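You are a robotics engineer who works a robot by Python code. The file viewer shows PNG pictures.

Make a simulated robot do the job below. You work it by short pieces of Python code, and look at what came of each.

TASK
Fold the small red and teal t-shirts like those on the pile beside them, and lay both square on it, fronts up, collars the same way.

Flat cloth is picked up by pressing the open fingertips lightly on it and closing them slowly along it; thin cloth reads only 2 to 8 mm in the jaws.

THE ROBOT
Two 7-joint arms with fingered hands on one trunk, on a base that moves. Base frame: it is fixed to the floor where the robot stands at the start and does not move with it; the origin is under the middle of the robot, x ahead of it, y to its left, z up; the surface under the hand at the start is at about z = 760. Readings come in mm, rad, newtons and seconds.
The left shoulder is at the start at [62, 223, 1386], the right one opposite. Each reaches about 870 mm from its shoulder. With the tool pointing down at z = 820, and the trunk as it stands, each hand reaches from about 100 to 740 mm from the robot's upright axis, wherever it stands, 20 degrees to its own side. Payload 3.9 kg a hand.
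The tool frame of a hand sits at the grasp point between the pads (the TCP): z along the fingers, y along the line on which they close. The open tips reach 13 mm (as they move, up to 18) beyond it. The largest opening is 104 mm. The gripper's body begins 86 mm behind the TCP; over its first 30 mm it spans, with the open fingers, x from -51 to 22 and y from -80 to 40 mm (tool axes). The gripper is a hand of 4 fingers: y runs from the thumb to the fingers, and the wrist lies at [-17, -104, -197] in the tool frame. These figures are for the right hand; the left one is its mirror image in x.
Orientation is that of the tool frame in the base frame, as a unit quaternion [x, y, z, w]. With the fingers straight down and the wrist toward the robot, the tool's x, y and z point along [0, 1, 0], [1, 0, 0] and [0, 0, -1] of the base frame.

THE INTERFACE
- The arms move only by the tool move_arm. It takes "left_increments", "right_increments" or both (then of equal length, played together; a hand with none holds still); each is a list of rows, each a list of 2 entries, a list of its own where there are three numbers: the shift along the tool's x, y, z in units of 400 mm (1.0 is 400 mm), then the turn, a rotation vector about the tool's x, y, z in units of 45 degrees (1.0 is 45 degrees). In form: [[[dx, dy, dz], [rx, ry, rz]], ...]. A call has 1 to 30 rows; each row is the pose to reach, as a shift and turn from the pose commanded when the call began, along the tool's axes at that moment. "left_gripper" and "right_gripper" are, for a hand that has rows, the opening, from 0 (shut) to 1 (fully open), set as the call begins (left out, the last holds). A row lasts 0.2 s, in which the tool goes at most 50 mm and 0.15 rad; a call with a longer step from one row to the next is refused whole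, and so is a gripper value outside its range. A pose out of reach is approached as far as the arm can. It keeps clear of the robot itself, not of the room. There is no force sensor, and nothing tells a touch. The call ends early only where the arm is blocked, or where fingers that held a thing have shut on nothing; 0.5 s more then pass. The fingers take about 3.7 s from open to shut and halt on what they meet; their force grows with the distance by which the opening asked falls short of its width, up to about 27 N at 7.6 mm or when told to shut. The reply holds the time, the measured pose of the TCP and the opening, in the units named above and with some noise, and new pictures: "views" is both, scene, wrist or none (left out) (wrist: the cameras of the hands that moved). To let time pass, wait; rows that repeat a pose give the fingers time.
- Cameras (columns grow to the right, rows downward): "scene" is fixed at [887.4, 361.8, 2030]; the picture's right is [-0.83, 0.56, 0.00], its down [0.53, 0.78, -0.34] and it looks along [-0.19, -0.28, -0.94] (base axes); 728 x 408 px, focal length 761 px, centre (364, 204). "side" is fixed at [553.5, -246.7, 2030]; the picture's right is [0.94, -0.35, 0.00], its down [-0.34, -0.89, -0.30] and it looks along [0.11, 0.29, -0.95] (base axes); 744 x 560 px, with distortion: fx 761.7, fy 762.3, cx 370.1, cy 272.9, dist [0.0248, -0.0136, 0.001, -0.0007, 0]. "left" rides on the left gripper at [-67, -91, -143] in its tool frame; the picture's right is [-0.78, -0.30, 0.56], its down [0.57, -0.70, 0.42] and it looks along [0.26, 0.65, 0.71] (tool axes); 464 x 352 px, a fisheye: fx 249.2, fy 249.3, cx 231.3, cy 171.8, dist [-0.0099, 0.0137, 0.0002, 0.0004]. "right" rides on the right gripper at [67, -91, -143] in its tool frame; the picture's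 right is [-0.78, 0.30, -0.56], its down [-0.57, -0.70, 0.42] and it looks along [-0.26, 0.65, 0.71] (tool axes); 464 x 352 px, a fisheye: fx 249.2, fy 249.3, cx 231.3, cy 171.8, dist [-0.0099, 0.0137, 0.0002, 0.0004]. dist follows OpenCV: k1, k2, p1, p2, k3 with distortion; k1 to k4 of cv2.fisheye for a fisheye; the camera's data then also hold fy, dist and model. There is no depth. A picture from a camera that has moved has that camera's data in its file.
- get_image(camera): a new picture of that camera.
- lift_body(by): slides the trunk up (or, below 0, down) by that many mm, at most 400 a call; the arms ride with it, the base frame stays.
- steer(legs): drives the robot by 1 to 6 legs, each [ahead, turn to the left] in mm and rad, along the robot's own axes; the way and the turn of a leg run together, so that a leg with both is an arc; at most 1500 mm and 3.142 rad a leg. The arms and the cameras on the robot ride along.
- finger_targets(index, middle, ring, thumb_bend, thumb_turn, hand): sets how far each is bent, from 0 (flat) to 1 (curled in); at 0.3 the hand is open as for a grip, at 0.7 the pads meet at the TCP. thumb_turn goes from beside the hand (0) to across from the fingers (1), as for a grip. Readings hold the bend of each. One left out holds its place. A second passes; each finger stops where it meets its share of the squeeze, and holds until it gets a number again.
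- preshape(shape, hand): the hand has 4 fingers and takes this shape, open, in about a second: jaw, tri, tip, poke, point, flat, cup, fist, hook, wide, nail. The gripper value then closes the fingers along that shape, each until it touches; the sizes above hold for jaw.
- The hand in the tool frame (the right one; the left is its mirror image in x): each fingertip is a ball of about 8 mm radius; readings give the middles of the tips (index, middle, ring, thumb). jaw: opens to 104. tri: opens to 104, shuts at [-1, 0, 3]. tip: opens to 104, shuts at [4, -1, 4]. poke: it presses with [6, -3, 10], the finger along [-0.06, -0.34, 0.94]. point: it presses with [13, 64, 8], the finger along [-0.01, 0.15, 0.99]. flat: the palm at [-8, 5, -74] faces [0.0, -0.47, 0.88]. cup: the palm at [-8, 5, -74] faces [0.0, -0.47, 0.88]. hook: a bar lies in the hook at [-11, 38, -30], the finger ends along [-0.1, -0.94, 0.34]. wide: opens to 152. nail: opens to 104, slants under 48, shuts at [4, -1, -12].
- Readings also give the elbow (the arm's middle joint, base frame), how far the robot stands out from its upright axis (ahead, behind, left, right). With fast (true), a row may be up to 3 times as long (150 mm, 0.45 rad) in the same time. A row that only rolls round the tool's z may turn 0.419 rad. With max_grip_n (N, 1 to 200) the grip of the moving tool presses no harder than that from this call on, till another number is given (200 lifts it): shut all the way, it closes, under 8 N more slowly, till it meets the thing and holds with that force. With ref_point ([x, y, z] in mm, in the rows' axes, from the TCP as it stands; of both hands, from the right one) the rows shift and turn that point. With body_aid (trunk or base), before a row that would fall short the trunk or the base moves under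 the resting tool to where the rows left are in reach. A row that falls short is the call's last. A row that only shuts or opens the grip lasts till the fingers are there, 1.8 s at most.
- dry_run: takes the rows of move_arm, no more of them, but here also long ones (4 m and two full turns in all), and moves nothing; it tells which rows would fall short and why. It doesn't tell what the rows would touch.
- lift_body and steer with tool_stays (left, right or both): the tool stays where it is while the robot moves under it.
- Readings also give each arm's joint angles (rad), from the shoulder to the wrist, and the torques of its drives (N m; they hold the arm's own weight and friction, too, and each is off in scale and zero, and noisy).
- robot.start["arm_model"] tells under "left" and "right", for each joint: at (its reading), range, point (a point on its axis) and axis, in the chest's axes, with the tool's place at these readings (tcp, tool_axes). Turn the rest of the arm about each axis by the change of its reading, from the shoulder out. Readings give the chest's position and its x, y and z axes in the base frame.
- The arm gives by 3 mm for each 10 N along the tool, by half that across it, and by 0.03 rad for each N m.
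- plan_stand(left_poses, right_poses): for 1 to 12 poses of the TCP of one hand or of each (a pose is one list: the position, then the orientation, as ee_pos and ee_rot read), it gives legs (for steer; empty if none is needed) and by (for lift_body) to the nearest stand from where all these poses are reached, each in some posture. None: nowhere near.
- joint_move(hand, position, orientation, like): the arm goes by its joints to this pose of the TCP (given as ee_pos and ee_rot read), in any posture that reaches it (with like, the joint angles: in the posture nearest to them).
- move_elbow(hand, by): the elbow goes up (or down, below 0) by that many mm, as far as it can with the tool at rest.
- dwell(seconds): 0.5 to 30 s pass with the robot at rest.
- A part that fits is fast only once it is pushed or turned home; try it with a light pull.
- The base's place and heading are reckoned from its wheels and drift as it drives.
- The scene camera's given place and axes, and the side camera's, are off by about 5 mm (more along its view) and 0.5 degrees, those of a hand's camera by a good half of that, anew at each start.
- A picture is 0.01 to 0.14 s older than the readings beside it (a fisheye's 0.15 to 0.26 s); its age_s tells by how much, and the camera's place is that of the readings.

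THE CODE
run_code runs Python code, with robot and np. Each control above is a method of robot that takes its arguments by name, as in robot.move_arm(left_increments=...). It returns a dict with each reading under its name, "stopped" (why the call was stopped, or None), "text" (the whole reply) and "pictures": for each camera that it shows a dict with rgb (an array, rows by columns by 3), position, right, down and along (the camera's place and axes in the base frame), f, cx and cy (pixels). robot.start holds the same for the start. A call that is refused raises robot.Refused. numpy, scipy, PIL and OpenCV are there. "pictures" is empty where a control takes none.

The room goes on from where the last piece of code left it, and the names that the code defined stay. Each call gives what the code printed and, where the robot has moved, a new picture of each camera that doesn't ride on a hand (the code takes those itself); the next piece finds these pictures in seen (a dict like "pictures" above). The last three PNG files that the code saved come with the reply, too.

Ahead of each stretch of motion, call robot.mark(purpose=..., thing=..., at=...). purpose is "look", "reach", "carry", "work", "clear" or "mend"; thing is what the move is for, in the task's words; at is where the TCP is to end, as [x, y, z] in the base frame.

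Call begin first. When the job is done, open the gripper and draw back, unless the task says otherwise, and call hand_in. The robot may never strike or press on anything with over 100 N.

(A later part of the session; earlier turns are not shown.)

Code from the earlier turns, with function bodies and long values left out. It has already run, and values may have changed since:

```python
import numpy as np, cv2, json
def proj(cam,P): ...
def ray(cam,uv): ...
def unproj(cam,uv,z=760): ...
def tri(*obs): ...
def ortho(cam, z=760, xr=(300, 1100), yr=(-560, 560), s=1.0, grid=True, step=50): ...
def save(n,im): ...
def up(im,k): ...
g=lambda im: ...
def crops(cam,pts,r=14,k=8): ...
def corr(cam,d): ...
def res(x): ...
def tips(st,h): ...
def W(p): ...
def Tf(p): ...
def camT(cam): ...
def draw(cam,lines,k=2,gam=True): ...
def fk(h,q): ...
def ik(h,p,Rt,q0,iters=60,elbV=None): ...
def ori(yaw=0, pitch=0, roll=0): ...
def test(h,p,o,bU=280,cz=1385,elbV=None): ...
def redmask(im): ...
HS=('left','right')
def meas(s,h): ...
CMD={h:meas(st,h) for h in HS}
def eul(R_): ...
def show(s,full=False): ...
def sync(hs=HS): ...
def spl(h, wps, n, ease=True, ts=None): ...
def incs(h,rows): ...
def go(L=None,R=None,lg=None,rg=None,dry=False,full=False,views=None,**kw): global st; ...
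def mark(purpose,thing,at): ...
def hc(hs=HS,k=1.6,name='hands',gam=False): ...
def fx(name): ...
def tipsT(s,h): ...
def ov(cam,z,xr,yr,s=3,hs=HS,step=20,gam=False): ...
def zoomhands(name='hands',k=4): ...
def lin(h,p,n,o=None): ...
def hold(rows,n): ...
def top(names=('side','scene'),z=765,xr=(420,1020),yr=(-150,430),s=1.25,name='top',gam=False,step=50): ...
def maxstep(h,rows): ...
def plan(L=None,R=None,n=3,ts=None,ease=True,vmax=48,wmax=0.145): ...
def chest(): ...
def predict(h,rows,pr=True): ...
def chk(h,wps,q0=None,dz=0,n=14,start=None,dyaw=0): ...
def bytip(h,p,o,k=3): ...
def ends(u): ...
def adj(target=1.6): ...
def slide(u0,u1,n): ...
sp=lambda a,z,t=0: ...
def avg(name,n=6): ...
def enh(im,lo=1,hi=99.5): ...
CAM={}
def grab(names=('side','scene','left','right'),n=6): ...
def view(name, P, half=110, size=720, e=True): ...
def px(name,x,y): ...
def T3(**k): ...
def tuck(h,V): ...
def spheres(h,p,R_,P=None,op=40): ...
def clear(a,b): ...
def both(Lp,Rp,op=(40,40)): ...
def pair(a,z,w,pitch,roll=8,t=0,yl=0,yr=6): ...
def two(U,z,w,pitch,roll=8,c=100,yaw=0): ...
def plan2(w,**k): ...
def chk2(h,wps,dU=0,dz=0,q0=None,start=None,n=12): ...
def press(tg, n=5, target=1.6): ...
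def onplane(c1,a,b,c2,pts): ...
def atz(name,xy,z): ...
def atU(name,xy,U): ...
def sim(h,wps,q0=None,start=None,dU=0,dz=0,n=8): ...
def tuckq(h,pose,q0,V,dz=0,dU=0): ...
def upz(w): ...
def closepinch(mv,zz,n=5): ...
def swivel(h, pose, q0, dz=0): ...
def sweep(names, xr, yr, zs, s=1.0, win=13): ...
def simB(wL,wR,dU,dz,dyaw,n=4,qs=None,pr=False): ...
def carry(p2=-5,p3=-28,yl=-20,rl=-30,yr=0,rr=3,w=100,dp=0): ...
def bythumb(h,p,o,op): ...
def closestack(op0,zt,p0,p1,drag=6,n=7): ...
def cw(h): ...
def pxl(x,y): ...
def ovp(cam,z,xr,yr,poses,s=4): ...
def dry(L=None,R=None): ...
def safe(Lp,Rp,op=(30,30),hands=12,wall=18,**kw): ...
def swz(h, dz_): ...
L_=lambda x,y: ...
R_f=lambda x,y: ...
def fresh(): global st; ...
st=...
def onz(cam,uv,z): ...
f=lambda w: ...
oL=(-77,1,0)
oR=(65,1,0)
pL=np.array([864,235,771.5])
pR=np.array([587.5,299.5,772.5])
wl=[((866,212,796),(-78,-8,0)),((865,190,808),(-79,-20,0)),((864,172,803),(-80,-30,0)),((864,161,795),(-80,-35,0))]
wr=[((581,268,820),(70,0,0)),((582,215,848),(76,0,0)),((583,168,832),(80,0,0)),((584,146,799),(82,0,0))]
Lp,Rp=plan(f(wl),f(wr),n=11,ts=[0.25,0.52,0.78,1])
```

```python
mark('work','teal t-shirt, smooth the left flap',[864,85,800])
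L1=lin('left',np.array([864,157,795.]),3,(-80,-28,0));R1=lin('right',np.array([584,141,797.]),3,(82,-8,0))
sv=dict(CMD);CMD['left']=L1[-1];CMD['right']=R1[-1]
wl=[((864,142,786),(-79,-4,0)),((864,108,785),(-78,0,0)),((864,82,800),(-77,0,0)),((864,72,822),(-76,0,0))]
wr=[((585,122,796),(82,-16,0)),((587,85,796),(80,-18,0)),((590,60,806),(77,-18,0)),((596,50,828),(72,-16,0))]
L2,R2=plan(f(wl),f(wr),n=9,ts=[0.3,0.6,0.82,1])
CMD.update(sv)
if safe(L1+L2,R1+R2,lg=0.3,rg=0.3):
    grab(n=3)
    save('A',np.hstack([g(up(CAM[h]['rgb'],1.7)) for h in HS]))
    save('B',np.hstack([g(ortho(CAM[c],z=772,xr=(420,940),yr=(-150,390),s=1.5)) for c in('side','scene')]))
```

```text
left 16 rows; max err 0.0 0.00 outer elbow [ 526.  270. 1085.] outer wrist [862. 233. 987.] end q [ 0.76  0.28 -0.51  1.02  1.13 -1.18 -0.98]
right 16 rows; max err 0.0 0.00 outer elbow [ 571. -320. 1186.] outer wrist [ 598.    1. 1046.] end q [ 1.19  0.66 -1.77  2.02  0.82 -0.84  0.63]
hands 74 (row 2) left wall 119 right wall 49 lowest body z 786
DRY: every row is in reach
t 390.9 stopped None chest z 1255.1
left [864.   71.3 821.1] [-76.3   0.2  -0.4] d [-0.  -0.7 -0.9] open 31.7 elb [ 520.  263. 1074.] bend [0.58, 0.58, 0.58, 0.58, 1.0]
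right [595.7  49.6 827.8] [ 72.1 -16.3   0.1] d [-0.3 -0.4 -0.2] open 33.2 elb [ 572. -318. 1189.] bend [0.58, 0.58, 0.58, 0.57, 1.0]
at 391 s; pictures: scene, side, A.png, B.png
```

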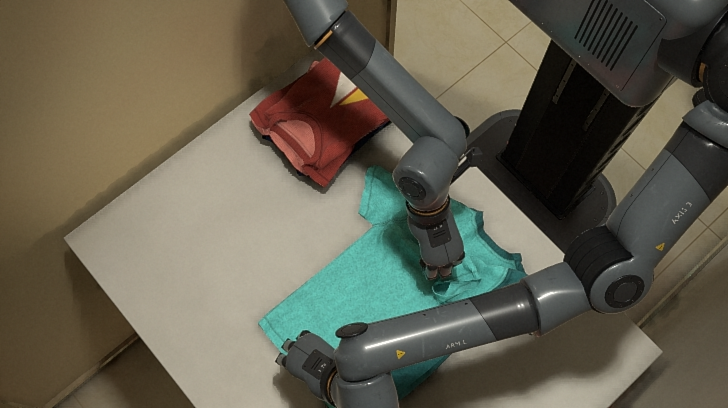

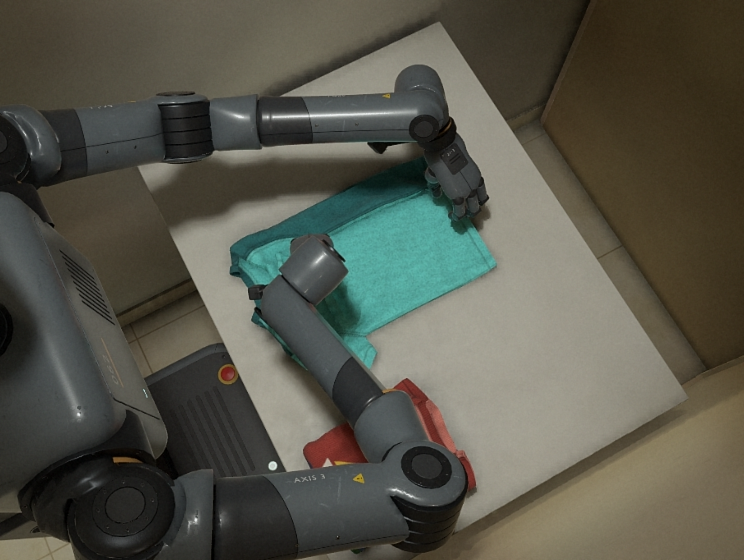

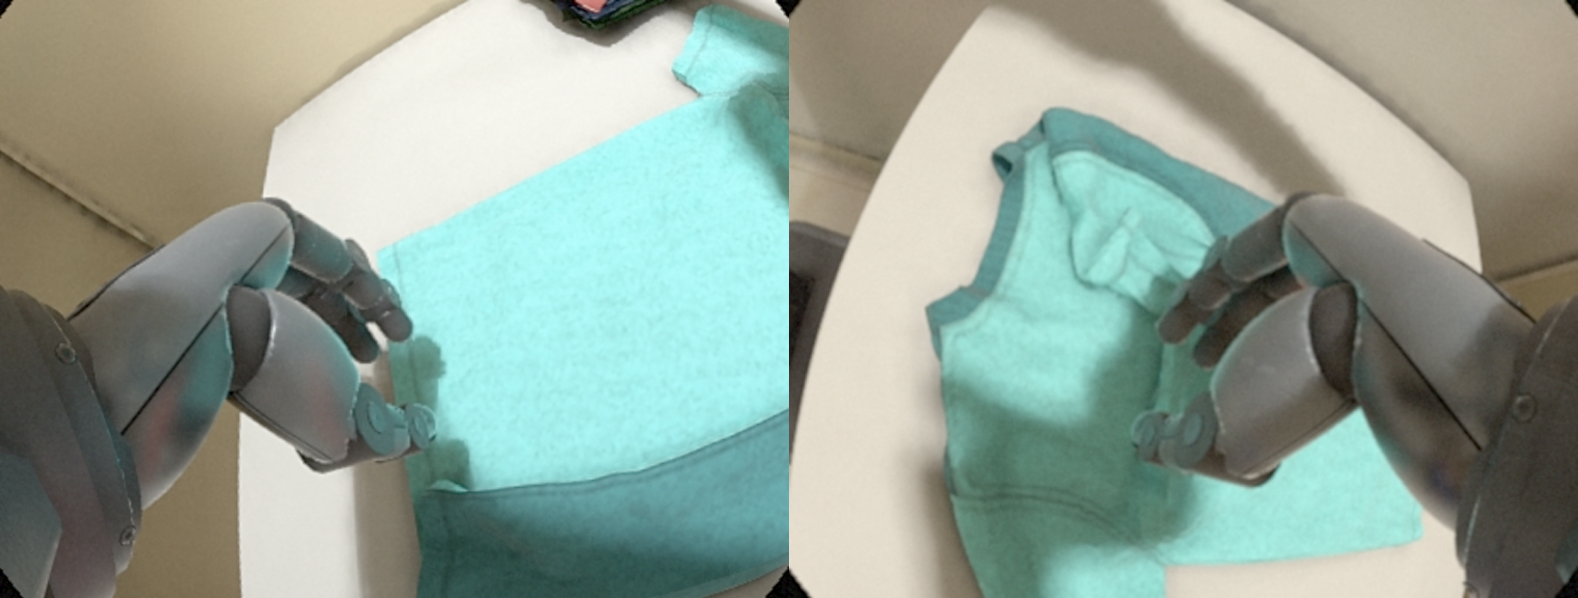

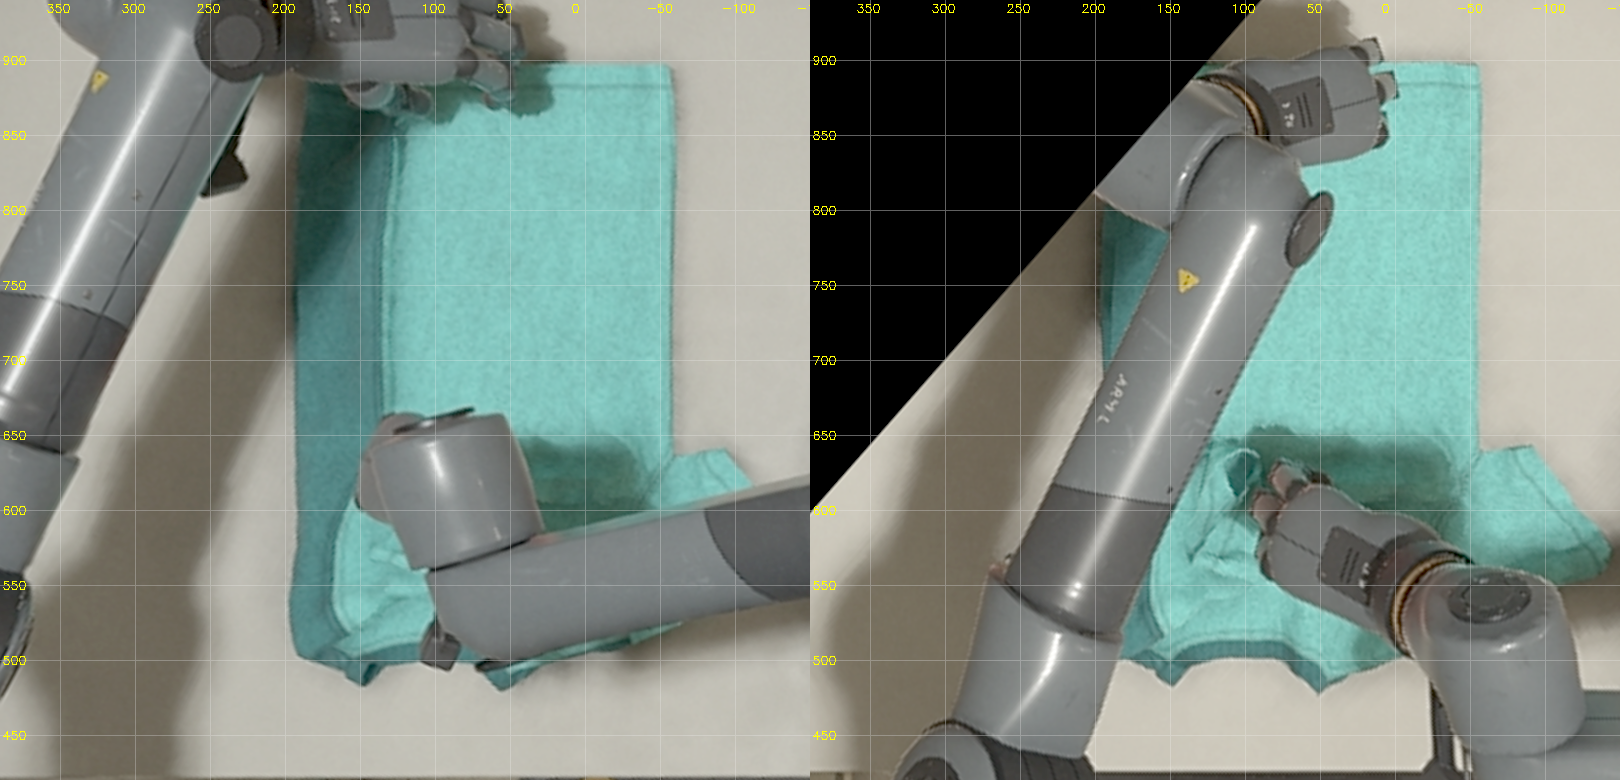

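```python
pL=np.array([580.5,-106,772.5]);oL=(-66,1,0);pR=np.array([868,-30,771.]);oR=(76,1,0)
wl=[((800,130,850),(-70,0,0)),((650,120,850),(-66,0,0)),((590,-20,830),(-66,0,0)),(pL+[0,0,20],oL)]
wr=[((610,-20,860),(68,-10,0)),((740,-70,860),(70,-4,0)),((850,-45,825),(74,0,0)),(pR+[0,0,16],oR)]
Lp,Rp=plan(f(wl),f(wr),n=14,ts=[0.25,0.52,0.78,1])
print(both(Lp,Rp));dry(Lp,Rp)
oLs=predict('left',Lp,False);oRs=predict('right',Rp,False)
print([o[3][3].round().tolist() for o in oRs[::3]]);print([o[3][3].round().tolist() for o in oLs[::3]])
qs={'left':oLs[-1][0],'right':oRs[-1][0]}
fl=[((578,-96,774),(-66,0,0)),((580,-10,848),(-72,0,0)),((582,79,799),(-78,0,0)),((586,140,796),(-70,-18,0)),((590,175,825),(-55,-16,0))]
fr=[((870,-20,771),(76,1,0)),((868,10,808),(79,-20,0)),((867,38,795),(80,-35,0)),((867,90,785),(78,0,0)),((867,125,820),(70,0,0))]
for E,q in swivel('left',Lp[-1],qs['left'])[::2]:
    if E[2]<1060: print(E.round(),sim('left',fl,q0=q,start=np.r_[Lp[-1][0],oL])[:2],simB(fl,fr,0,0,0,qs={'left':q,'right':qs['right']}))
```

```text
left 17 rows; max err 0.0 0.00 outer elbow [ 306.  378. 1010.] outer wrist [ 774.  234. 1047.] end q [ 0.03  0.19 -0.98  1.87  0.24 -1.08 -0.17]
right 17 rows; max err 0.0 0.00 outer elbow [ 524. -413. 1231.] outer wrist [ 765. -162. 1056.] end q [ 1.13  0.43 -1.42  0.84  2.05 -0.71 -1.05]
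hands 73 (row 6) left wall 11 right wall -44 lowest body z 803
(np.float64(72.99356880216129), np.float64(11.311024453327207), np.float64(-44.010792442106435), np.float64(0.019068920851768926))
DRY: every row is in reach
[[569.0, -327.0, 1191.0], [540.0, -389.0, 1214.0], [527.0, -412.0, 1245.0], [563.0, -364.0, 1262.0], [577.0, -307.0, 1191.0], [576.0, -263.0, 1158.0]]
[[514.0, 272.0, 1070.0], [461.0, 329.0, 1043.0], [367.0, 366.0, 1015.0], [295.0, 369.0, 1004.0], [303.0, 303.0, 976.0], [311.0, 256.0, 968.0]]
[ 478.  333. 1059.] ([336, 420, 455, 457, 482], 0) {'err': 70, 'hands': 108, 'wl': -93, 'wr': 139, 'torso': 102, 'q4': np.float64(2.3), 'q4min': np.float64(0.13)}
[ 464.  332. 1047.] ([335, 420, 458, 460, 484], 0) {'err': 70, 'hands': 108, 'wl': -95, 'wr': 139, 'torso': 102, 'q4': np.float64(2.3), 'q4min': np.float64(0.13)}
[ 449.  330. 1035.] ([333, 420, 460, 462, 486], 0) {'err': 70, 'hands': 108, 'wl': -97, 'wr': 139, 'torso': 96, 'q4': np.float64(2.3), 'q4min': np.float64(0.13)}
[ 434.  326. 1024.] ([329, 417, 461, 462, 486], 0) {'err': 70, 'hands': 108, 'wl': -97, 'wr': 139, 'torso': 88, 'q4': np.float64(2.3), 'q4min': np.float64(0.13)}
[ 418.  321. 1013.] ([325, 413, 459, 461, 485], 0) {'err': 70, 'hands': 108, 'wl': -96, 'wr': 139, 'torso': 79, 'q4': np.float64(2.3), 'q4min': np.float64(0.13)}
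[ 402.  314. 1003.] ([318, 406, 456, 457, 481], 0) {'err': 70, 'hands': 108, 'wl': -92, 'wr': 139, 'torso': 69, 'q4': np.float64(2.29), 'q4min': np.float64(0.13)}
[386. 306. 994.] ([310, 397, 450, 451, 475], 0) {'err': 70, 'hands': 108, 'wl': -86, 'wr': 139, 'torso': 57, 'q4': np.float64(2.29), 'q4min': np.float64(0.13)}
[369. 297. 986.] ([301, 386, 441, 442, 465], 0) {'err': 70, 'hands': 108, 'wl': -76, 'wr': 139, 'torso': 44, 'q4': np.float64(2.28), 'q4min': np.float64(0.13)}
[352. 286. 979.] ([290, 372, 429, 431, 450], 0) {'err': 70, 'hands': 108, 'wl': -62, 'wr': 139, 'torso': 31, 'q4': np.float64(2.27), 'q4min': np.float64(0.13)}
[336. 273. 973.] ([278, 356, 413, 416, 432], 0) {'err': 70, 'hands': 108, 'wl': -43, 'wr': 139, 'torso': 17, 'q4': np.float64(2.26), 'q4min': np.float64(0.13)}
[320. 259. 969.] ([265, 337, 394, 398, 410], 0) {'err': 70, 'hands': 108, 'wl': -22, 'wr': 139, 'torso': 3, 'q4': np.float64(2.25), 'q4min': np.float64(0.13)}
[305. 245. 966.] ([250, 317, 373, 378, 385], 0) {'err': 70, 'hands': 108, 'wl': 3, 'wr': 139, 'torso': -12, 'q4': np.float64(2.24), 'q4min': np.float64(0.13)}
[290. 229. 965.] ([234, 295, 350, 356, 359], 0) {'err': 70, 'hands': 108, 'wl': 29, 'wr': 139, 'torso': -27, 'q4': np.float64(2.23), 'q4min': np.float64(0.13)}
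[276. 212. 965.] ([217, 273, 325, 332, 333], 0) {'err': 70, 'hands': 108, 'wl': 55, 'wr': 139, 'torso': -42, 'q4': np.float64(2.22), 'q4min': np.float64(0.13)}
[264. 194. 967.] ([200, 249, 299, 308, 308], 0) {'err': 70, 'hands': 108, 'wl': 81, 'wr': 139, 'torso': -48, 'q4': np.float64(2.21), 'q4min': np.float64(0.13)}
[252. 176. 970.] ([181, 225, 273, 283, 282], 0) {'err': 70, 'hands': 108, 'wl': 106, 'wr': 139, 'torso': -48, 'q4': np.float64(2.2), 'q4min': np.float64(0.13)}
[242. 157. 975.] ([163, 200, 246, 257, 256], 0) {'err': 70, 'hands': 108, 'wl': 131, 'wr': 139, 'torso': -52, 'q4': np.float64(2.19), 'q4min': np.float64(0.13)}
[233. 138. 982.] ([144, 176, 220, 232, 231], 0) {'err': 70, 'hands': 108, 'wl': 157, 'wr': 139, 'torso': -66, 'q4': np.float64(2.17), 'q4min': np.float64(0.13)}
[226. 119. 990.] ([125, 151, 194, 207, 205], 0) {'err': 70, 'hands': 108, 'wl': 181, 'wr': 139, 'torso': -66, 'q4': np.float64(2.16), 'q4min': np.float64(0.13)}
[220. 100. 999.] ([106, 128, 168, 182, 181], 0) {'err': 70, 'hands': 108, 'wl': 181, 'wr': 139, 'torso': -66, 'q4': np.float64(2.15), 'q4min': np.float64(0.13)}
at 391 s; pictures: scene, side
```

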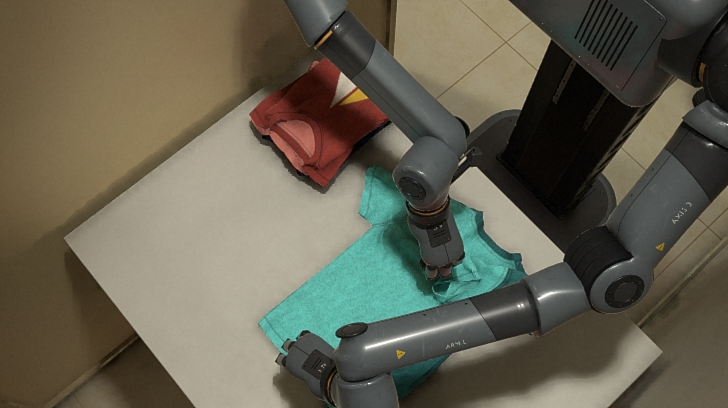

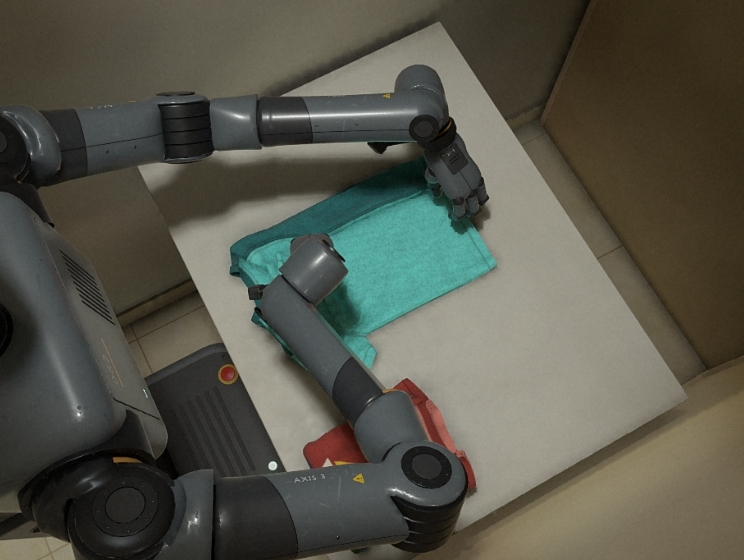

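```python
qR=np.array(st['right_joint angles']);qL=np.array(st['left_joint angles'])
sw=swivel('right',CMD['right'],qR)
for E,q in sw[::3]: print(E.round(),q.round(2))
optA=[((585,-60,835),(74,-5,0)),((578,-112,773),(75,0,0)),((580,-10,848),(78,-18,0)),((582,80,805),(80,-35,0)),((586,140,796),(78,-5,0))]
optB=[((585,-60,835),(35,-5,-5)),((575,-112,773),(8,0,-5)),((570,-10,845),(5,-5,-18)),((570,90,803),(5,-8,-32)),((570,130,800),(5,-8,-20))]
for nm,w in (('A',optA),('B',optB)):
    for E,q in sw[::3]:
        if E[2]>1180 or E[2]<1000:
            r=sim('right',w,q0=q);print(nm,E.round(),r[0],r[1],r[2][1])
fl=[((866,-20,800),(-64,0,0)),((868,-31,771),(-64,0,0)),((866,10,808),(-70,20,0)),((866,38,795),(-72,32,0)),((866,100,785),(-72,0,0))]
print(sim('left',fl))
```

```text
[ 589. -168. 1349.] [ 1.92  0.29 -2.49  1.86 -0.05 -0.13  2.15]
[ 591. -173. 1347.] [ 1.91  0.3  -2.48  1.88  0.07 -0.15  2.02]
[ 592. -179. 1344.] [ 1.9   0.32 -2.46  1.9   0.18 -0.18  1.88]
[ 594. -186. 1341.] [ 1.87  0.34 -2.44  1.92  0.29 -0.21  1.75]
[ 596. -195. 1336.] [ 1.85  0.37 -2.41  1.94  0.39 -0.24  1.62]
[ 598. -205. 1329.] [ 1.81  0.4  -2.37  1.96  0.49 -0.28  1.49]
[ 599. -217. 1320.] [ 1.77  0.43 -2.32  1.98  0.58 -0.33  1.36]
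[ 601. -231. 1309.] [ 1.72  0.47 -2.27  1.99  0.66 -0.39  1.23]
[ 601. -247. 1295.] [ 1.66  0.51 -2.21  2.    0.72 -0.45  1.11]
[ 599. -263. 1277.] [ 1.58  0.55 -2.13  2.01  0.77 -0.52  1.  ]
[ 596. -279. 1258.] [ 1.5   0.59 -2.05  2.02  0.8  -0.6   0.9 ]
[ 590. -295. 1236.] [ 1.41  0.62 -1.96  2.02  0.82 -0.67  0.8 ]
[ 582. -308. 1213.] [ 1.31  0.65 -1.87  2.03  0.82 -0.75  0.72]
[ 572. -319. 1188.] [ 1.2   0.66 -1.78  2.03  0.82 -0.83  0.64]
[ 560. -328. 1164.] [ 1.1   0.67 -1.68  2.03  0.81 -0.91  0.56]
[ 545. -334. 1139.] [ 0.99  0.66 -1.58  2.02  0.79 -0.98  0.49]
[ 529. -337. 1114.] [ 0.89  0.64 -1.49  2.02  0.76 -1.06  0.41]
[ 511. -337. 1090.] [ 0.78  0.61 -1.39  2.01  0.73 -1.13  0.34]
[ 492. -333. 1067.] [ 0.68  0.58 -1.3   2.    0.69 -1.2   0.26]
[ 471. -326. 1045.] [ 0.58  0.53 -1.22  1.99  0.65 -1.27  0.18]
[ 449. -316. 1025.] [ 0.49  0.47 -1.14  1.98  0.59 -1.33  0.1 ]
[ 426. -302. 1007.] [ 0.4   0.4  -1.06  1.97  0.54 -1.39  0.02]
[ 403. -285.  992.] [ 0.31  0.33 -1.    1.95  0.47 -1.44 -0.07]
[ 381. -265.  981.] [ 0.23  0.24 -0.93  1.94  0.4  -1.49 -0.15]
[ 359. -243.  973.] [ 0.16  0.16 -0.87  1.92  0.32 -1.53 -0.25]
[ 339. -220.  968.] [ 0.09  0.07 -0.82  1.9   0.24 -1.56 -0.34]
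[ 320. -194.  967.] [ 0.03 -0.03 -0.77  1.88  0.16 -1.59 -0.44]
A [ 589. -168. 1349.] [361, 444, 419, 182, 152] 29 [ 1.06  1.16 -2.04  1.88 -0.8   0.01  1.75]
A [ 591. -173. 1347.] [366, 445, 421, 185, 159] 57 [ 1.06  1.16 -2.05  1.9  -0.7  -0.01  1.64]
A [ 592. -179. 1344.] [372, 445, 423, 189, 171] 77 [ 1.06  1.16 -2.06  1.91 -0.59 -0.02  1.54]
A [ 594. -186. 1341.] [377, 446, 425, 193, 184] 87 [ 1.05  1.16 -2.07  1.93 -0.5  -0.04  1.43]
A [ 596. -195. 1336.] [382, 447, 428, 199, 196] 93 [ 1.05  1.17 -2.07  1.95 -0.4  -0.06  1.33]
A [ 598. -205. 1329.] [388, 448, 430, 206, 203] 96 [ 1.04  1.17 -2.06  1.96 -0.31 -0.07  1.24]
A [ 599. -217. 1320.] [393, 449, 432, 215, 204] 95 [ 1.03  1.17 -2.06  1.98 -0.23 -0.08  1.14]
A [ 601. -231. 1309.] [399, 450, 434, 227, 205] 95 [ 1.02  1.18 -2.04  2.   -0.15 -0.1   1.05]
A [ 601. -247. 1295.] [405, 451, 437, 241, 60] 7 [ 1.01  1.18 -2.03  2.01 -0.06 -0.11  0.96]
A [ 599. -263. 1277.] [411, 453, 440, 260, 222] 0 [ 0.99  1.19 -2.01  2.03  0.02 -0.13  0.87]
A [ 596. -279. 1258.] [418, 455, 443, 282, 234] 0 [ 0.97  1.19 -1.98  2.05  0.11 -0.15  0.77]
A [ 590. -295. 1236.] [425, 457, 446, 304, 247] 0 [ 0.94  1.2  -1.95  2.06  0.2  -0.17  0.66]
A [ 582. -308. 1213.] [432, 459, 450, 325, 258] 0 [ 0.9   1.21 -1.9   2.08  0.3  -0.2   0.55]
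A [ 572. -319. 1188.] [439, 462, 454, 342, 268] 0 [ 0.85  1.21 -1.84  2.1   0.41 -0.23  0.43]
A [ 403. -285.  992.] [391, 418, 411, 320, 250] 0 [-0.11  0.8  -0.67  2.14  0.87 -0.94 -0.6 ]
A [ 381. -265.  981.] [363, 389, 383, 299, 235] 0 [-0.18  0.66 -0.57  2.13  0.83 -1.05 -0.7 ]
A [ 359. -243.  973.] [331, 357, 351, 276, 219] 0 [-0.24  0.53 -0.49  2.12  0.78 -1.16 -0.79]
A [ 339. -220.  968.] [297, 322, 317, 250, 200] 0 [-0.28  0.39 -0.42  2.11  0.73 -1.25 -0.88]
A [ 320. -194.  967.] [262, 286, 281, 223, 179] 0 [-0.31  0.26 -0.36  2.1   0.66 -1.34 -0.97]
B [ 589. -168. 1349.] [307, 331, 319, 214, 114] 4 [ 1.39  0.71 -2.51  2.17 -0.04 -1.22  2.47]
B [ 591. -173. 1347.] [307, 331, 319, 214, 114] 1 [ 1.39  0.71 -2.51  2.17 -0.04 -1.22  2.47]
B [ 592. -179. 1344.] [316, 339, 327, 220, 118] 0 [ 1.36  0.73 -2.49  2.17 -0.05 -1.22  2.44]
B [ 594. -186. 1341.] [336, 357, 346, 236, 128] 0 [ 1.29  0.79 -2.42  2.17 -0.07 -1.23  2.36]
B [ 596. -195. 1336.] [354, 373, 361, 248, 136] 0 [ 1.22  0.84 -2.35  2.17 -0.1  -1.23  2.28]
B [ 598. -205. 1329.] [369, 386, 374, 259, 143] 0 [ 1.15  0.88 -2.29  2.17 -0.12 -1.24  2.21]
B [ 599. -217. 1320.] [381, 397, 385, 268, 149] 0 [ 1.08  0.91 -2.22  2.17 -0.13 -1.24  2.15]
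B [ 601. -231. 1309.] [392, 406, 395, 276, 154] 0 [ 1.01  0.94 -2.16  2.16 -0.15 -1.24  2.1 ]
B [ 601. -247. 1295.] [401, 414, 403, 283, 158] 0 [ 0.95  0.96 -2.1   2.16 -0.16 -1.24  2.04]
B [ 599. -263. 1277.] [410, 421, 410, 288, 162] 0 [ 0.88  0.98 -2.03  2.16 -0.18 -1.24  1.98]
B [ 596. -279. 1258.] [417, 427, 416, 293, 166] 0 [ 0.81  0.99 -1.96  2.16 -0.2  -1.24  1.93]
B [ 590. -295. 1236.] [424, 433, 422, 298, 169] 0 [ 0.72  1.   -1.88  2.16 -0.21 -1.23  1.86]
B [ 582. -308. 1213.] [430, 438, 426, 301, 171] 0 [ 0.63  1.01 -1.79  2.16 -0.23 -1.23  1.8 ]
B [ 572. -319. 1188.] [435, 441, 430, 302, 172] 0 [ 0.53  1.01 -1.69  2.15 -0.25 -1.22  1.72]
B [ 403. -285.  992.] [350, 349, 309, 203, 119] 0 [-0.41  0.43 -0.78  2.08 -0.48 -1.03  0.75]
B [ 381. -265.  981.] [322, 320, 276, 179, 105] 0 [-0.48  0.31 -0.72  2.07 -0.5  -0.99  0.62]
B [ 359. -243.  973.] [291, 289, 243, 154, 95] 1 [-0.55  0.2  -0.67  2.06 -0.52 -0.95  0.5 ]
B [ 339. -220.  968.] [259, 257, 209, 129, 95] 3 [-0.61  0.08 -0.63  2.05 -0.53 -0.92  0.37]
B [ 320. -194.  967.] [226, 224, 175, 103, 95] 3 [-0.66 -0.03 -0.59  2.05 -0.54 -0.88  0.25]
([260, 209, 251, 253, 271], 0, [array([ 0.78,  0.12, -0.62,  0.94,  0.93, -0.96, -0.64]), array([ 0.84,  0.05, -0.63,  0.74,  0.98, -0.87, -0.73]), array([ 0.65,  0.21, -0.41,  1.02,  1.33, -0.94, -1.15]), array([ 0.68,  0.2 , -0.22,  0.76,  1.62, -1.06, -1.58]), array([ 0.75,  0.31, -0.55,  0.93,  1.18, -1.08, -1.02])])
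at 391 s; pictures: none, as the robot has not moved
```

```python
grab(('right','scene','side'),n=5)
save('A',np.hstack([g(view('right',(570,125,780),half=75)),g(view('scene',(570,125,780),half=75))]))
```

```text
at 391 s; pictures: A.png
```

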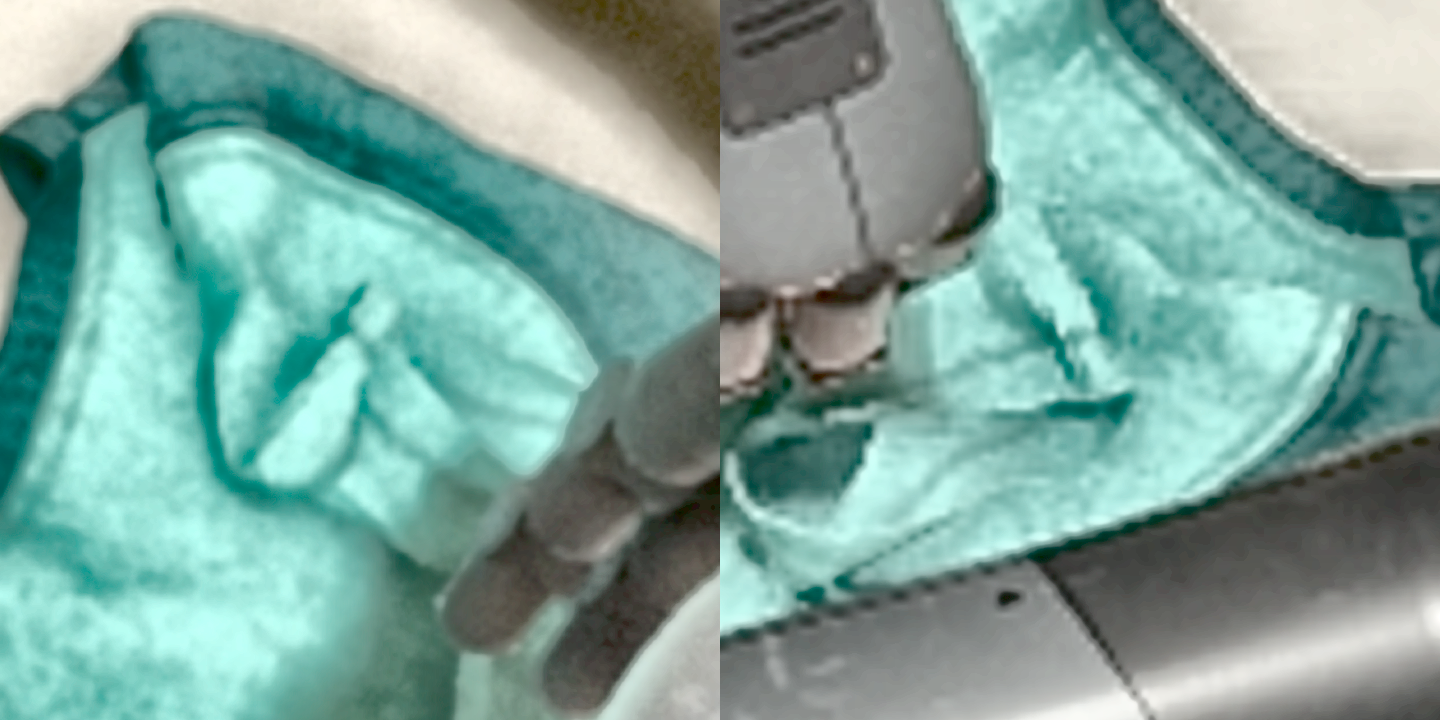

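```python
mark('reach','teal t-shirt, right side and sleeve',[578,-110,773])
st=robot.move_elbow(hand='right',by=-221);show(st,True)
pL=np.array([868,-30,771.]);oL=(-66,0,0);pR=np.array([578,-110,772.5]);oR=(72,0,0)
wl=[((866,20,822),(-70,0,0)),(pL+[0,0,18],oL)]
wr=[((585,-50,832),(72,-6,0)),(pR+[0,4,22],oR)]
Lp,Rp=plan(f(wl),f(wr),n=9)
print(both(Lp,Rp));dry(Lp,Rp)
```

```text
t 392.9 stopped None chest z 1255.5
left [864.1  71.1 821.1] [-76.3   0.3  -0.4] d [ 0.1 -0.9 -0.9] open 31.7 elb [ 520.  263. 1075.] bend [0.58, 0.58, 0.58, 0.58, 1.0]
   tips [[-8.9, 23.0, 3.8], [11.1, 23.5, 3.8], [30.8, 22.8, 0.1], [0.4, -23.9, 3.3]] tq [18.05, 3.57, 4.69, 6.81, -0.18, 0.34, 0.07] q [0.768, 0.291, -0.527, 1.007, 1.159, -1.175, -0.99]
right [596.1  48.7 827.1] [ 72.1 -16.2   0.2] d [ 0.1 -1.3 -0.9] open 33.2 elb [ 362. -246.  974.] bend [0.58, 0.58, 0.58, 0.57, 1.0]
   tips [[8.4, 23.3, 3.2], [-10.1, 22.9, 4.4], [-30.8, 23.6, 1.6], [-0.3, -25.3, 3.2]] tq [6.88, -4.86, 3.05, 8.26, -0.74, 0.69, -0.03] q [0.168, 0.168, -0.878, 1.918, 0.337, -1.529, -0.239]
left 9 rows; max err 0.0 0.00 outer elbow [ 518.  263. 1073.] outer wrist [ 854.  172. 1019.] end q [ 0.83  0.08 -0.63  0.81  0.98 -0.93 -0.73]
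right 9 rows; max err 0.0 0.00 outer elbow [ 244. -359. 1003.] outer wrist [ 562. -211.  991.] end q [-0.25  0.54 -0.5   2.19  0.73 -1.17 -0.69]
hands 119 (row 0) left wall 126 right wall 12 lowest body z 806
(np.float64(118.83855563333822), np.float64(126.15311216479012), np.float64(11.61590156471297), np.float64(0.007148327329835803))
DRY: every row is in reach
at 393 s; pictures: scene, side
```

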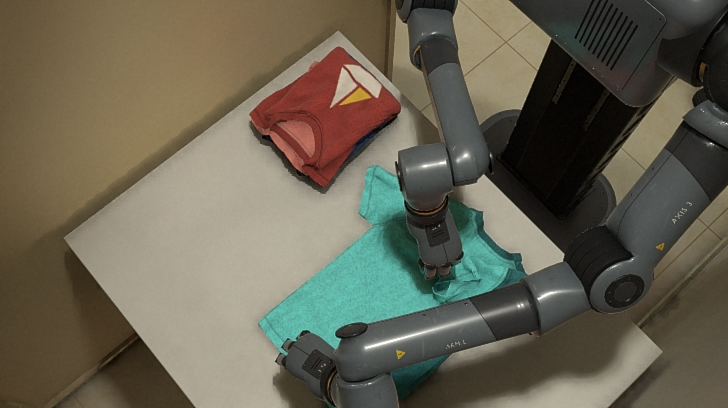

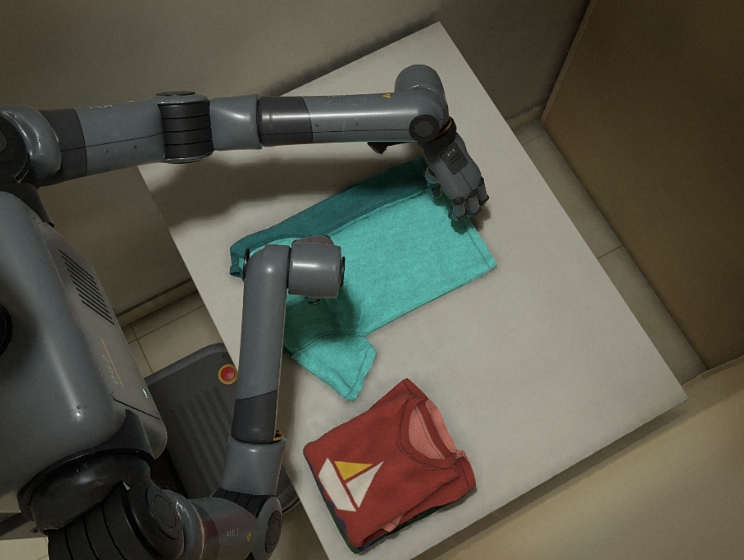

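```python
Lp,Rp=plan([(pL+[0,0,18],oL)],[(np.array([587,-35,830.]),(70,-7,0))],n=7)
if safe(Lp,Rp,lg=0.29,rg=0.29):
    sw=swivel('right',CMD['right'],np.array(st['right_joint angles']))
    w=[(tuple(pR+[0,4,22]),oR),(tuple(pR),oR),((580,-10,848),(76,-18,0)),((582,80,805),(80,-35,0))]
    for E,q in sw:
        if E[2]<1000 and E[1]<-200: print(E.round(),sim('right',w,q0=q)[:2])
```

```text
left 7 rows; max err 0.0 0.00 outer elbow [ 518.  262. 1073.] outer wrist [ 854.  172. 1017.] end q [ 0.83  0.07 -0.63  0.81  0.98 -0.93 -0.73]
right 7 rows; max err 0.0 0.00 outer elbow [ 294. -316.  980.] outer wrist [ 576. -116. 1038.] end q [-0.07  0.39 -0.7   2.18  0.46 -1.38 -0.4 ]
hands 108 (row 6) left wall 127 right wall 53 lowest body z 806
DRY: every row is in reach
t 394.7 stopped None chest z 1255.7
left [868.2 -30.8 789. ] [-66.4   0.1  -0.4] d [ 0.2 -0.8  0. ] open 31.4 elb [ 526.  193. 1079.] bend [0.58, 0.59, 0.58, 0.58, 1.0]
right [586.8 -35.9 830.1] [70.3 -7.1 -0.1] d [-0.2 -0.9  0.1] open 31.2 elb [ 300. -325.  984.] bend [0.59, 0.59, 0.58, 0.58, 1.0]
[ 325. -358. 1000.] ([409, 409, 399, 312], 0)
[ 319. -350.  995.] ([401, 400, 391, 306], 0)
[ 312. -342.  991.] ([391, 391, 382, 299], 0)
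[ 306. -333.  987.] ([382, 381, 373, 293], 0)
[ 300. -324.  983.] ([372, 371, 364, 286], 0)
[ 294. -315.  980.] ([361, 361, 354, 278], 0)
[ 288. -306.  977.] ([351, 351, 344, 271], 0)
[ 283. -296.  974.] ([340, 340, 333, 263], 0)
[ 277. -286.  972.] ([329, 329, 323, 255], 0)
[ 272. -276.  970.] ([317, 317, 312, 246], 0)
[ 267. -265.  969.] ([306, 306, 301, 238], 0)
[ 263. -255.  968.] ([294, 294, 290, 229], 0)
[ 259. -245.  968.] ([283, 283, 278, 221], 0)
[ 255. -234.  967.] ([271, 272, 267, 212], 0)
[ 251. -223.  968.] ([259, 260, 256, 203], 0)
[ 248. -212.  968.] ([247, 249, 244, 194], 0)
[ 244. -202.  970.] ([235, 237, 233, 184], 0)
at 395 s; pictures: scene, side
```

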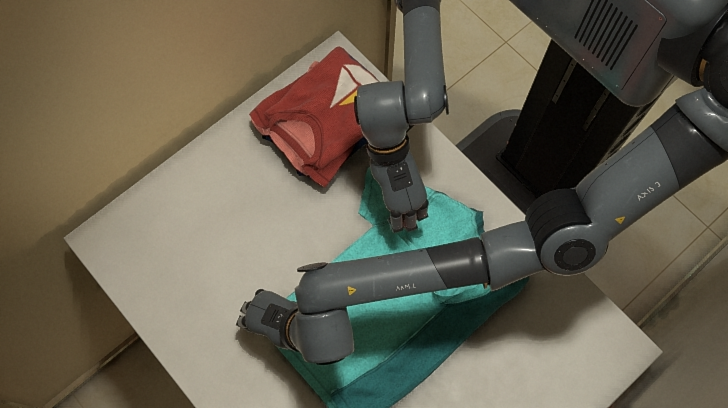

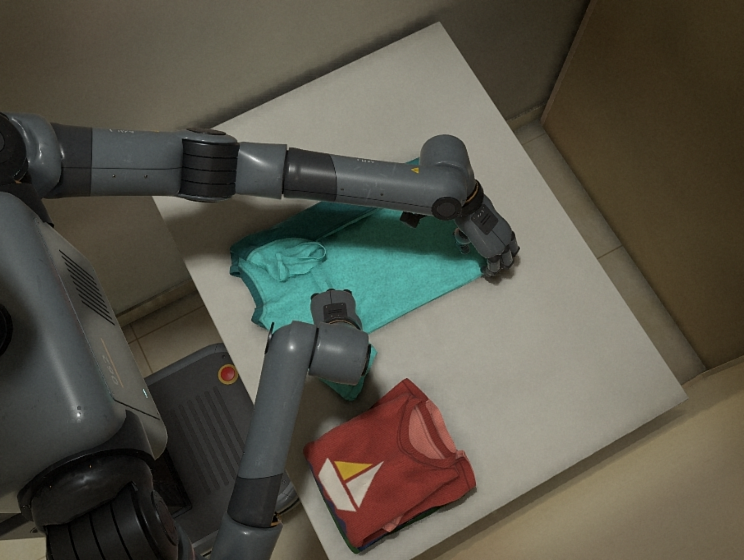

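```python
st=robot.move_elbow(hand='right',by=-18);show(st)
pR=np.array([585,-111,772.5]);oR=(74,0,0)
_,Rp=plan(None,[(np.array([586,-85,815.]),(73,-5,0)),(pR+[0,3,17],(74,-2,0))],n=6)
if safe(None,Rp,wall=35):
    grab(n=3)
    save('A',np.hstack([g(enh(ov(CAM['left'],767,(810,930),(-90,30),s=6,hs=['left']))),g(enh(ov(CAM['right'],768,(530,650),(-180,-60),s=6,hs=['right'])))]))
    save('B',np.hstack([g(view(c,(585,-135,790),half=80)) for c in('side','scene')]))
```

```text
t 395.8 stopped None chest z 1255.9
left [867.7 -31.1 788.7] [-65.9   0.1  -0.4] d [-0.3 -1.1 -0.3] open 31.4 elb [ 524.  194. 1078.] bend [0.58, 0.59, 0.58, 0.58, 1.0]
right [586.9 -35.9 829.1] [70.3 -7.   0. ] d [-0.1 -0.9 -0.9] open 31.2 elb [ 267. -265.  969.] bend [0.59, 0.59, 0.58, 0.58, 1.0]
left 1 rows; max err 0.0 0.00 outer elbow [ 524.  194. 1077.] outer wrist [841.  72. 986.] end q [ 0.83  0.07 -0.62  0.81  0.98 -0.93 -0.73]
right 6 rows; max err 0.0 0.00 outer elbow [ 237. -304.  981.] outer wrist [ 574. -206.  990.] end q [-0.27  0.32 -0.41  2.13  0.65 -1.34 -0.84]
hands 110 (row 0) left wall 195 right wall 67 lowest body z 806
DRY: every row is in reach
t 397.5 stopped None chest z 1255.9
left [867.6 -30.6 788.7] [-65.9   0.1  -0.4] d [-0.4 -0.6 -0.3] open 31.4 elb [ 524.  194. 1078.] bend [0.58, 0.59, 0.58, 0.58, 1.0]
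right [ 585.  -108.8  789.6] [74.1 -2.1  0.2] d [ 0.  -0.8  0.1] open 31.2 elb [ 237. -304.  982.] bend [0.59, 0.59, 0.58, 0.58, 1.0]
at 397 s; pictures: scene, side, A.png, B.png
```

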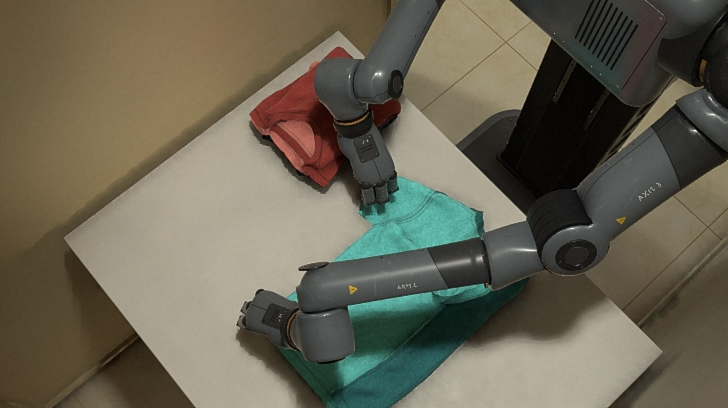

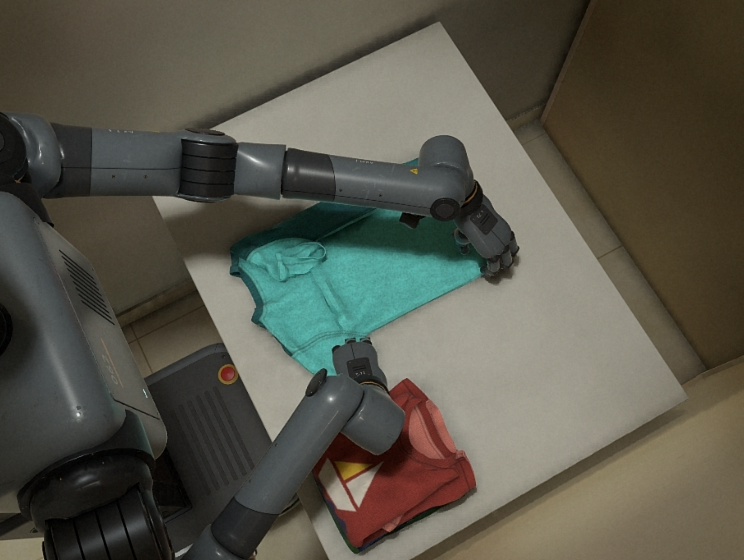

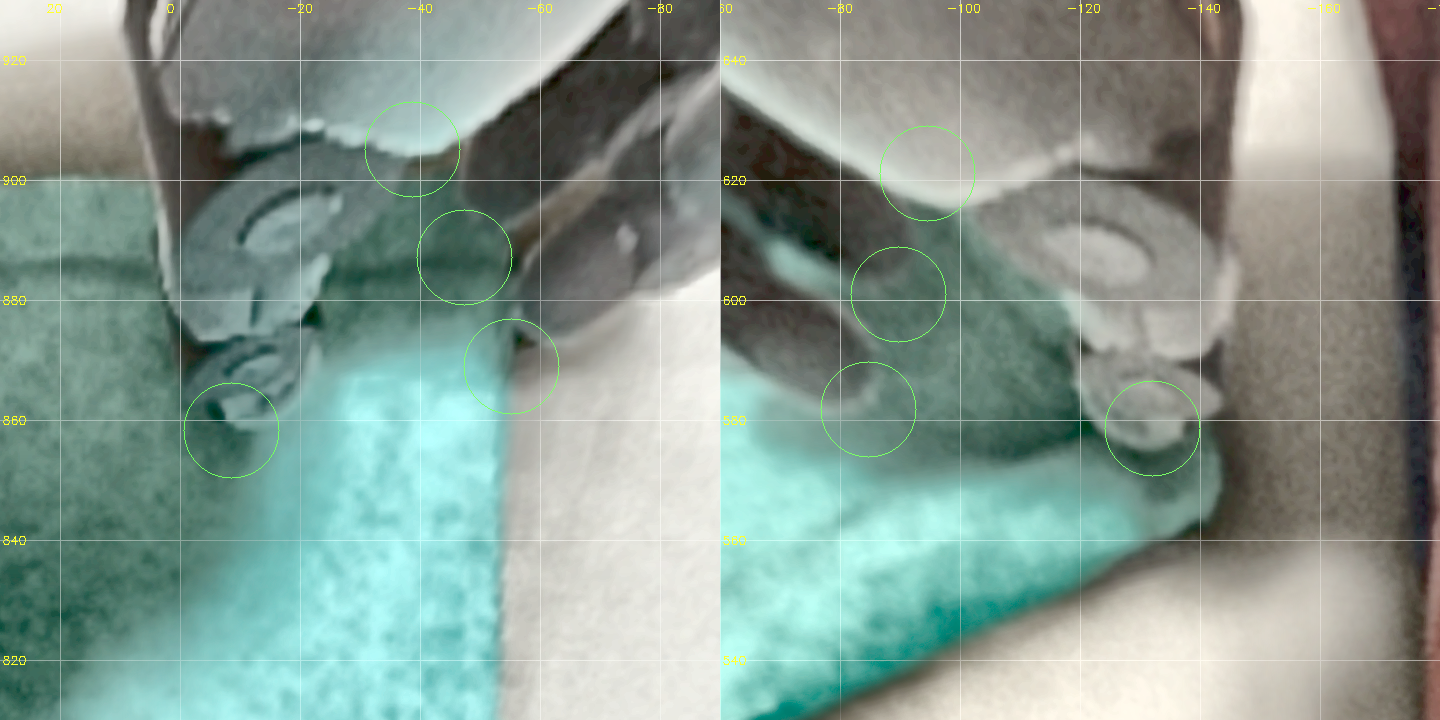

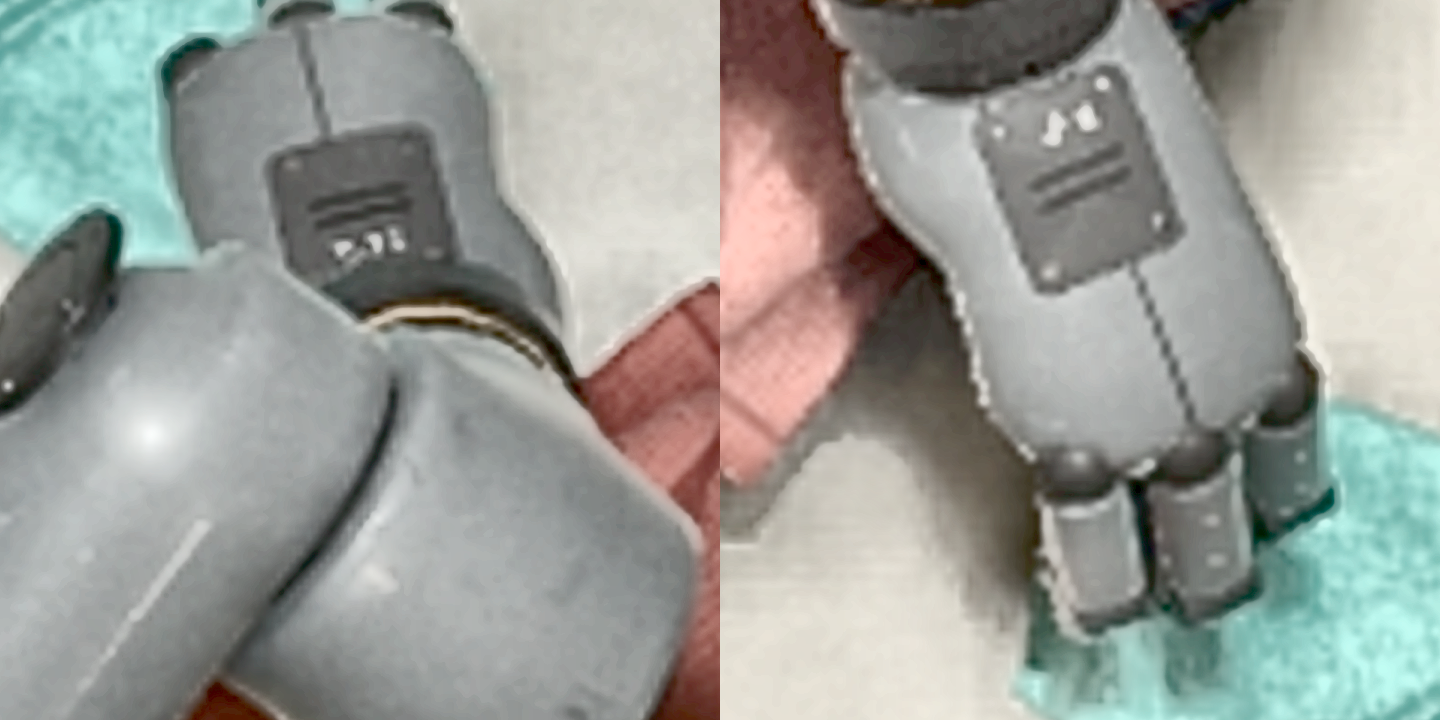

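```python
pL=np.array([869,-26.5,771.]);oL=(-68,0,0);pR=np.array([585,-111,772.])
Lp,Rp=plan([(pL+[0,0,8],oL),(pL,oL)],[(pR+[0,1,8],oR),(pR,oR)],n=4)
if safe(Lp,Rp,wall=35):
    zz={h:CMD[h][0][2]+float(np.clip(meas(st,h)[0][2]-CMD[h][0][2]-1.2,-2,2)) for h in HS};print(zz)
    T0={h:tipsT(st,h).round() for h in HS};print(T0)
    closepinch({'left':-11,'right':11},zz)
    grab(('left','right'),n=3)
    save('A',np.hstack([g(view(h,CMD[h][0],half=60)) for h in HS]))
```

```text
left 4 rows; max err 0.0 0.00 outer elbow [ 525.  193. 1079.] outer wrist [845.  77. 970.] end q [ 0.89  0.03 -0.61  0.65  1.06 -0.89 -0.87]
right 4 rows; max err 0.0 0.00 outer elbow [ 233. -304.  982.] outer wrist [ 572. -216.  969.] end q [-0.28  0.32 -0.39  2.08  0.69 -1.29 -0.91]
hands 160 (row 0) left wall 196 right wall 68 lowest body z 788
DRY: every row is in reach
t 398.6 stopped None chest z 1256.2
left [868.3 -27.  771.4] [-68.1   0.4  -0.1] d [-0.7 -0.5  0.4] open 31.4 elb [ 531.  180. 1089.] bend [0.58, 0.59, 0.58, 0.58, 1.0]
right [ 585.8 -111.6  773.8] [74.1 -0.2 -0.2] d [ 0.8 -0.6  1.8] open 31.2 elb [ 233. -305.  983.] bend [0.59, 0.59, 0.58, 0.58, 1.0]
{'left': np.float64(770.1999999999999), 'right': np.float64(772.5999999999999)}
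{'left': array([[869., -52., 768.],
       [887., -45., 768.],
       [905., -37., 771.],
       [860.,  -5., 768.]]), 'right': array([[ 583.,  -88.,  769.],
       [ 602.,  -93.,  770.],
       [ 622.,  -97.,  772.],
       [ 579., -135.,  771.]])}
t 402.0 stopped None chest z 1256.0
left [864.2 -18.  771.2] [-68.1   0.3  -0.2] d [-0.7 -1.7  1. ] open 0.0 elb [ 526.  193. 1079.] bend [0.69, 0.71, 0.72, 0.7, 1.0]
   tips [[-7.0, 3.1, 4.4], [10.6, 3.2, 4.1], [29.7, 0.4, 0.4], [1.3, -7.1, 3.2]] tq [17.39, 1.83, 2.88, 5.26, -0.46, 0.18, -0.02] q [0.843, 0.068, -0.604, 0.73, 1.045, -0.915, -0.86]
right [ 587.9 -102.8  775.1] [74.1  0.1 -0.2] d [-0.1 -2.4  2.5] open 0.0 elb [ 237. -302.  981.] bend [0.71, 0.7, 0.72, 0.7, 1.0]
   tips [[7.1, 1.6, 4.4], [-11.0, 4.3, 4.2], [-28.7, 1.0, -0.2], [-2.1, -5.3, 3.8]] tq [3.02, 0.0, 0.81, 6.65, 0.22, 0.51, -0.03] q [-0.265, 0.314, -0.407, 2.08, 0.677, -1.285, -0.89]
at 402 s; pictures: scene, side, A.png
```

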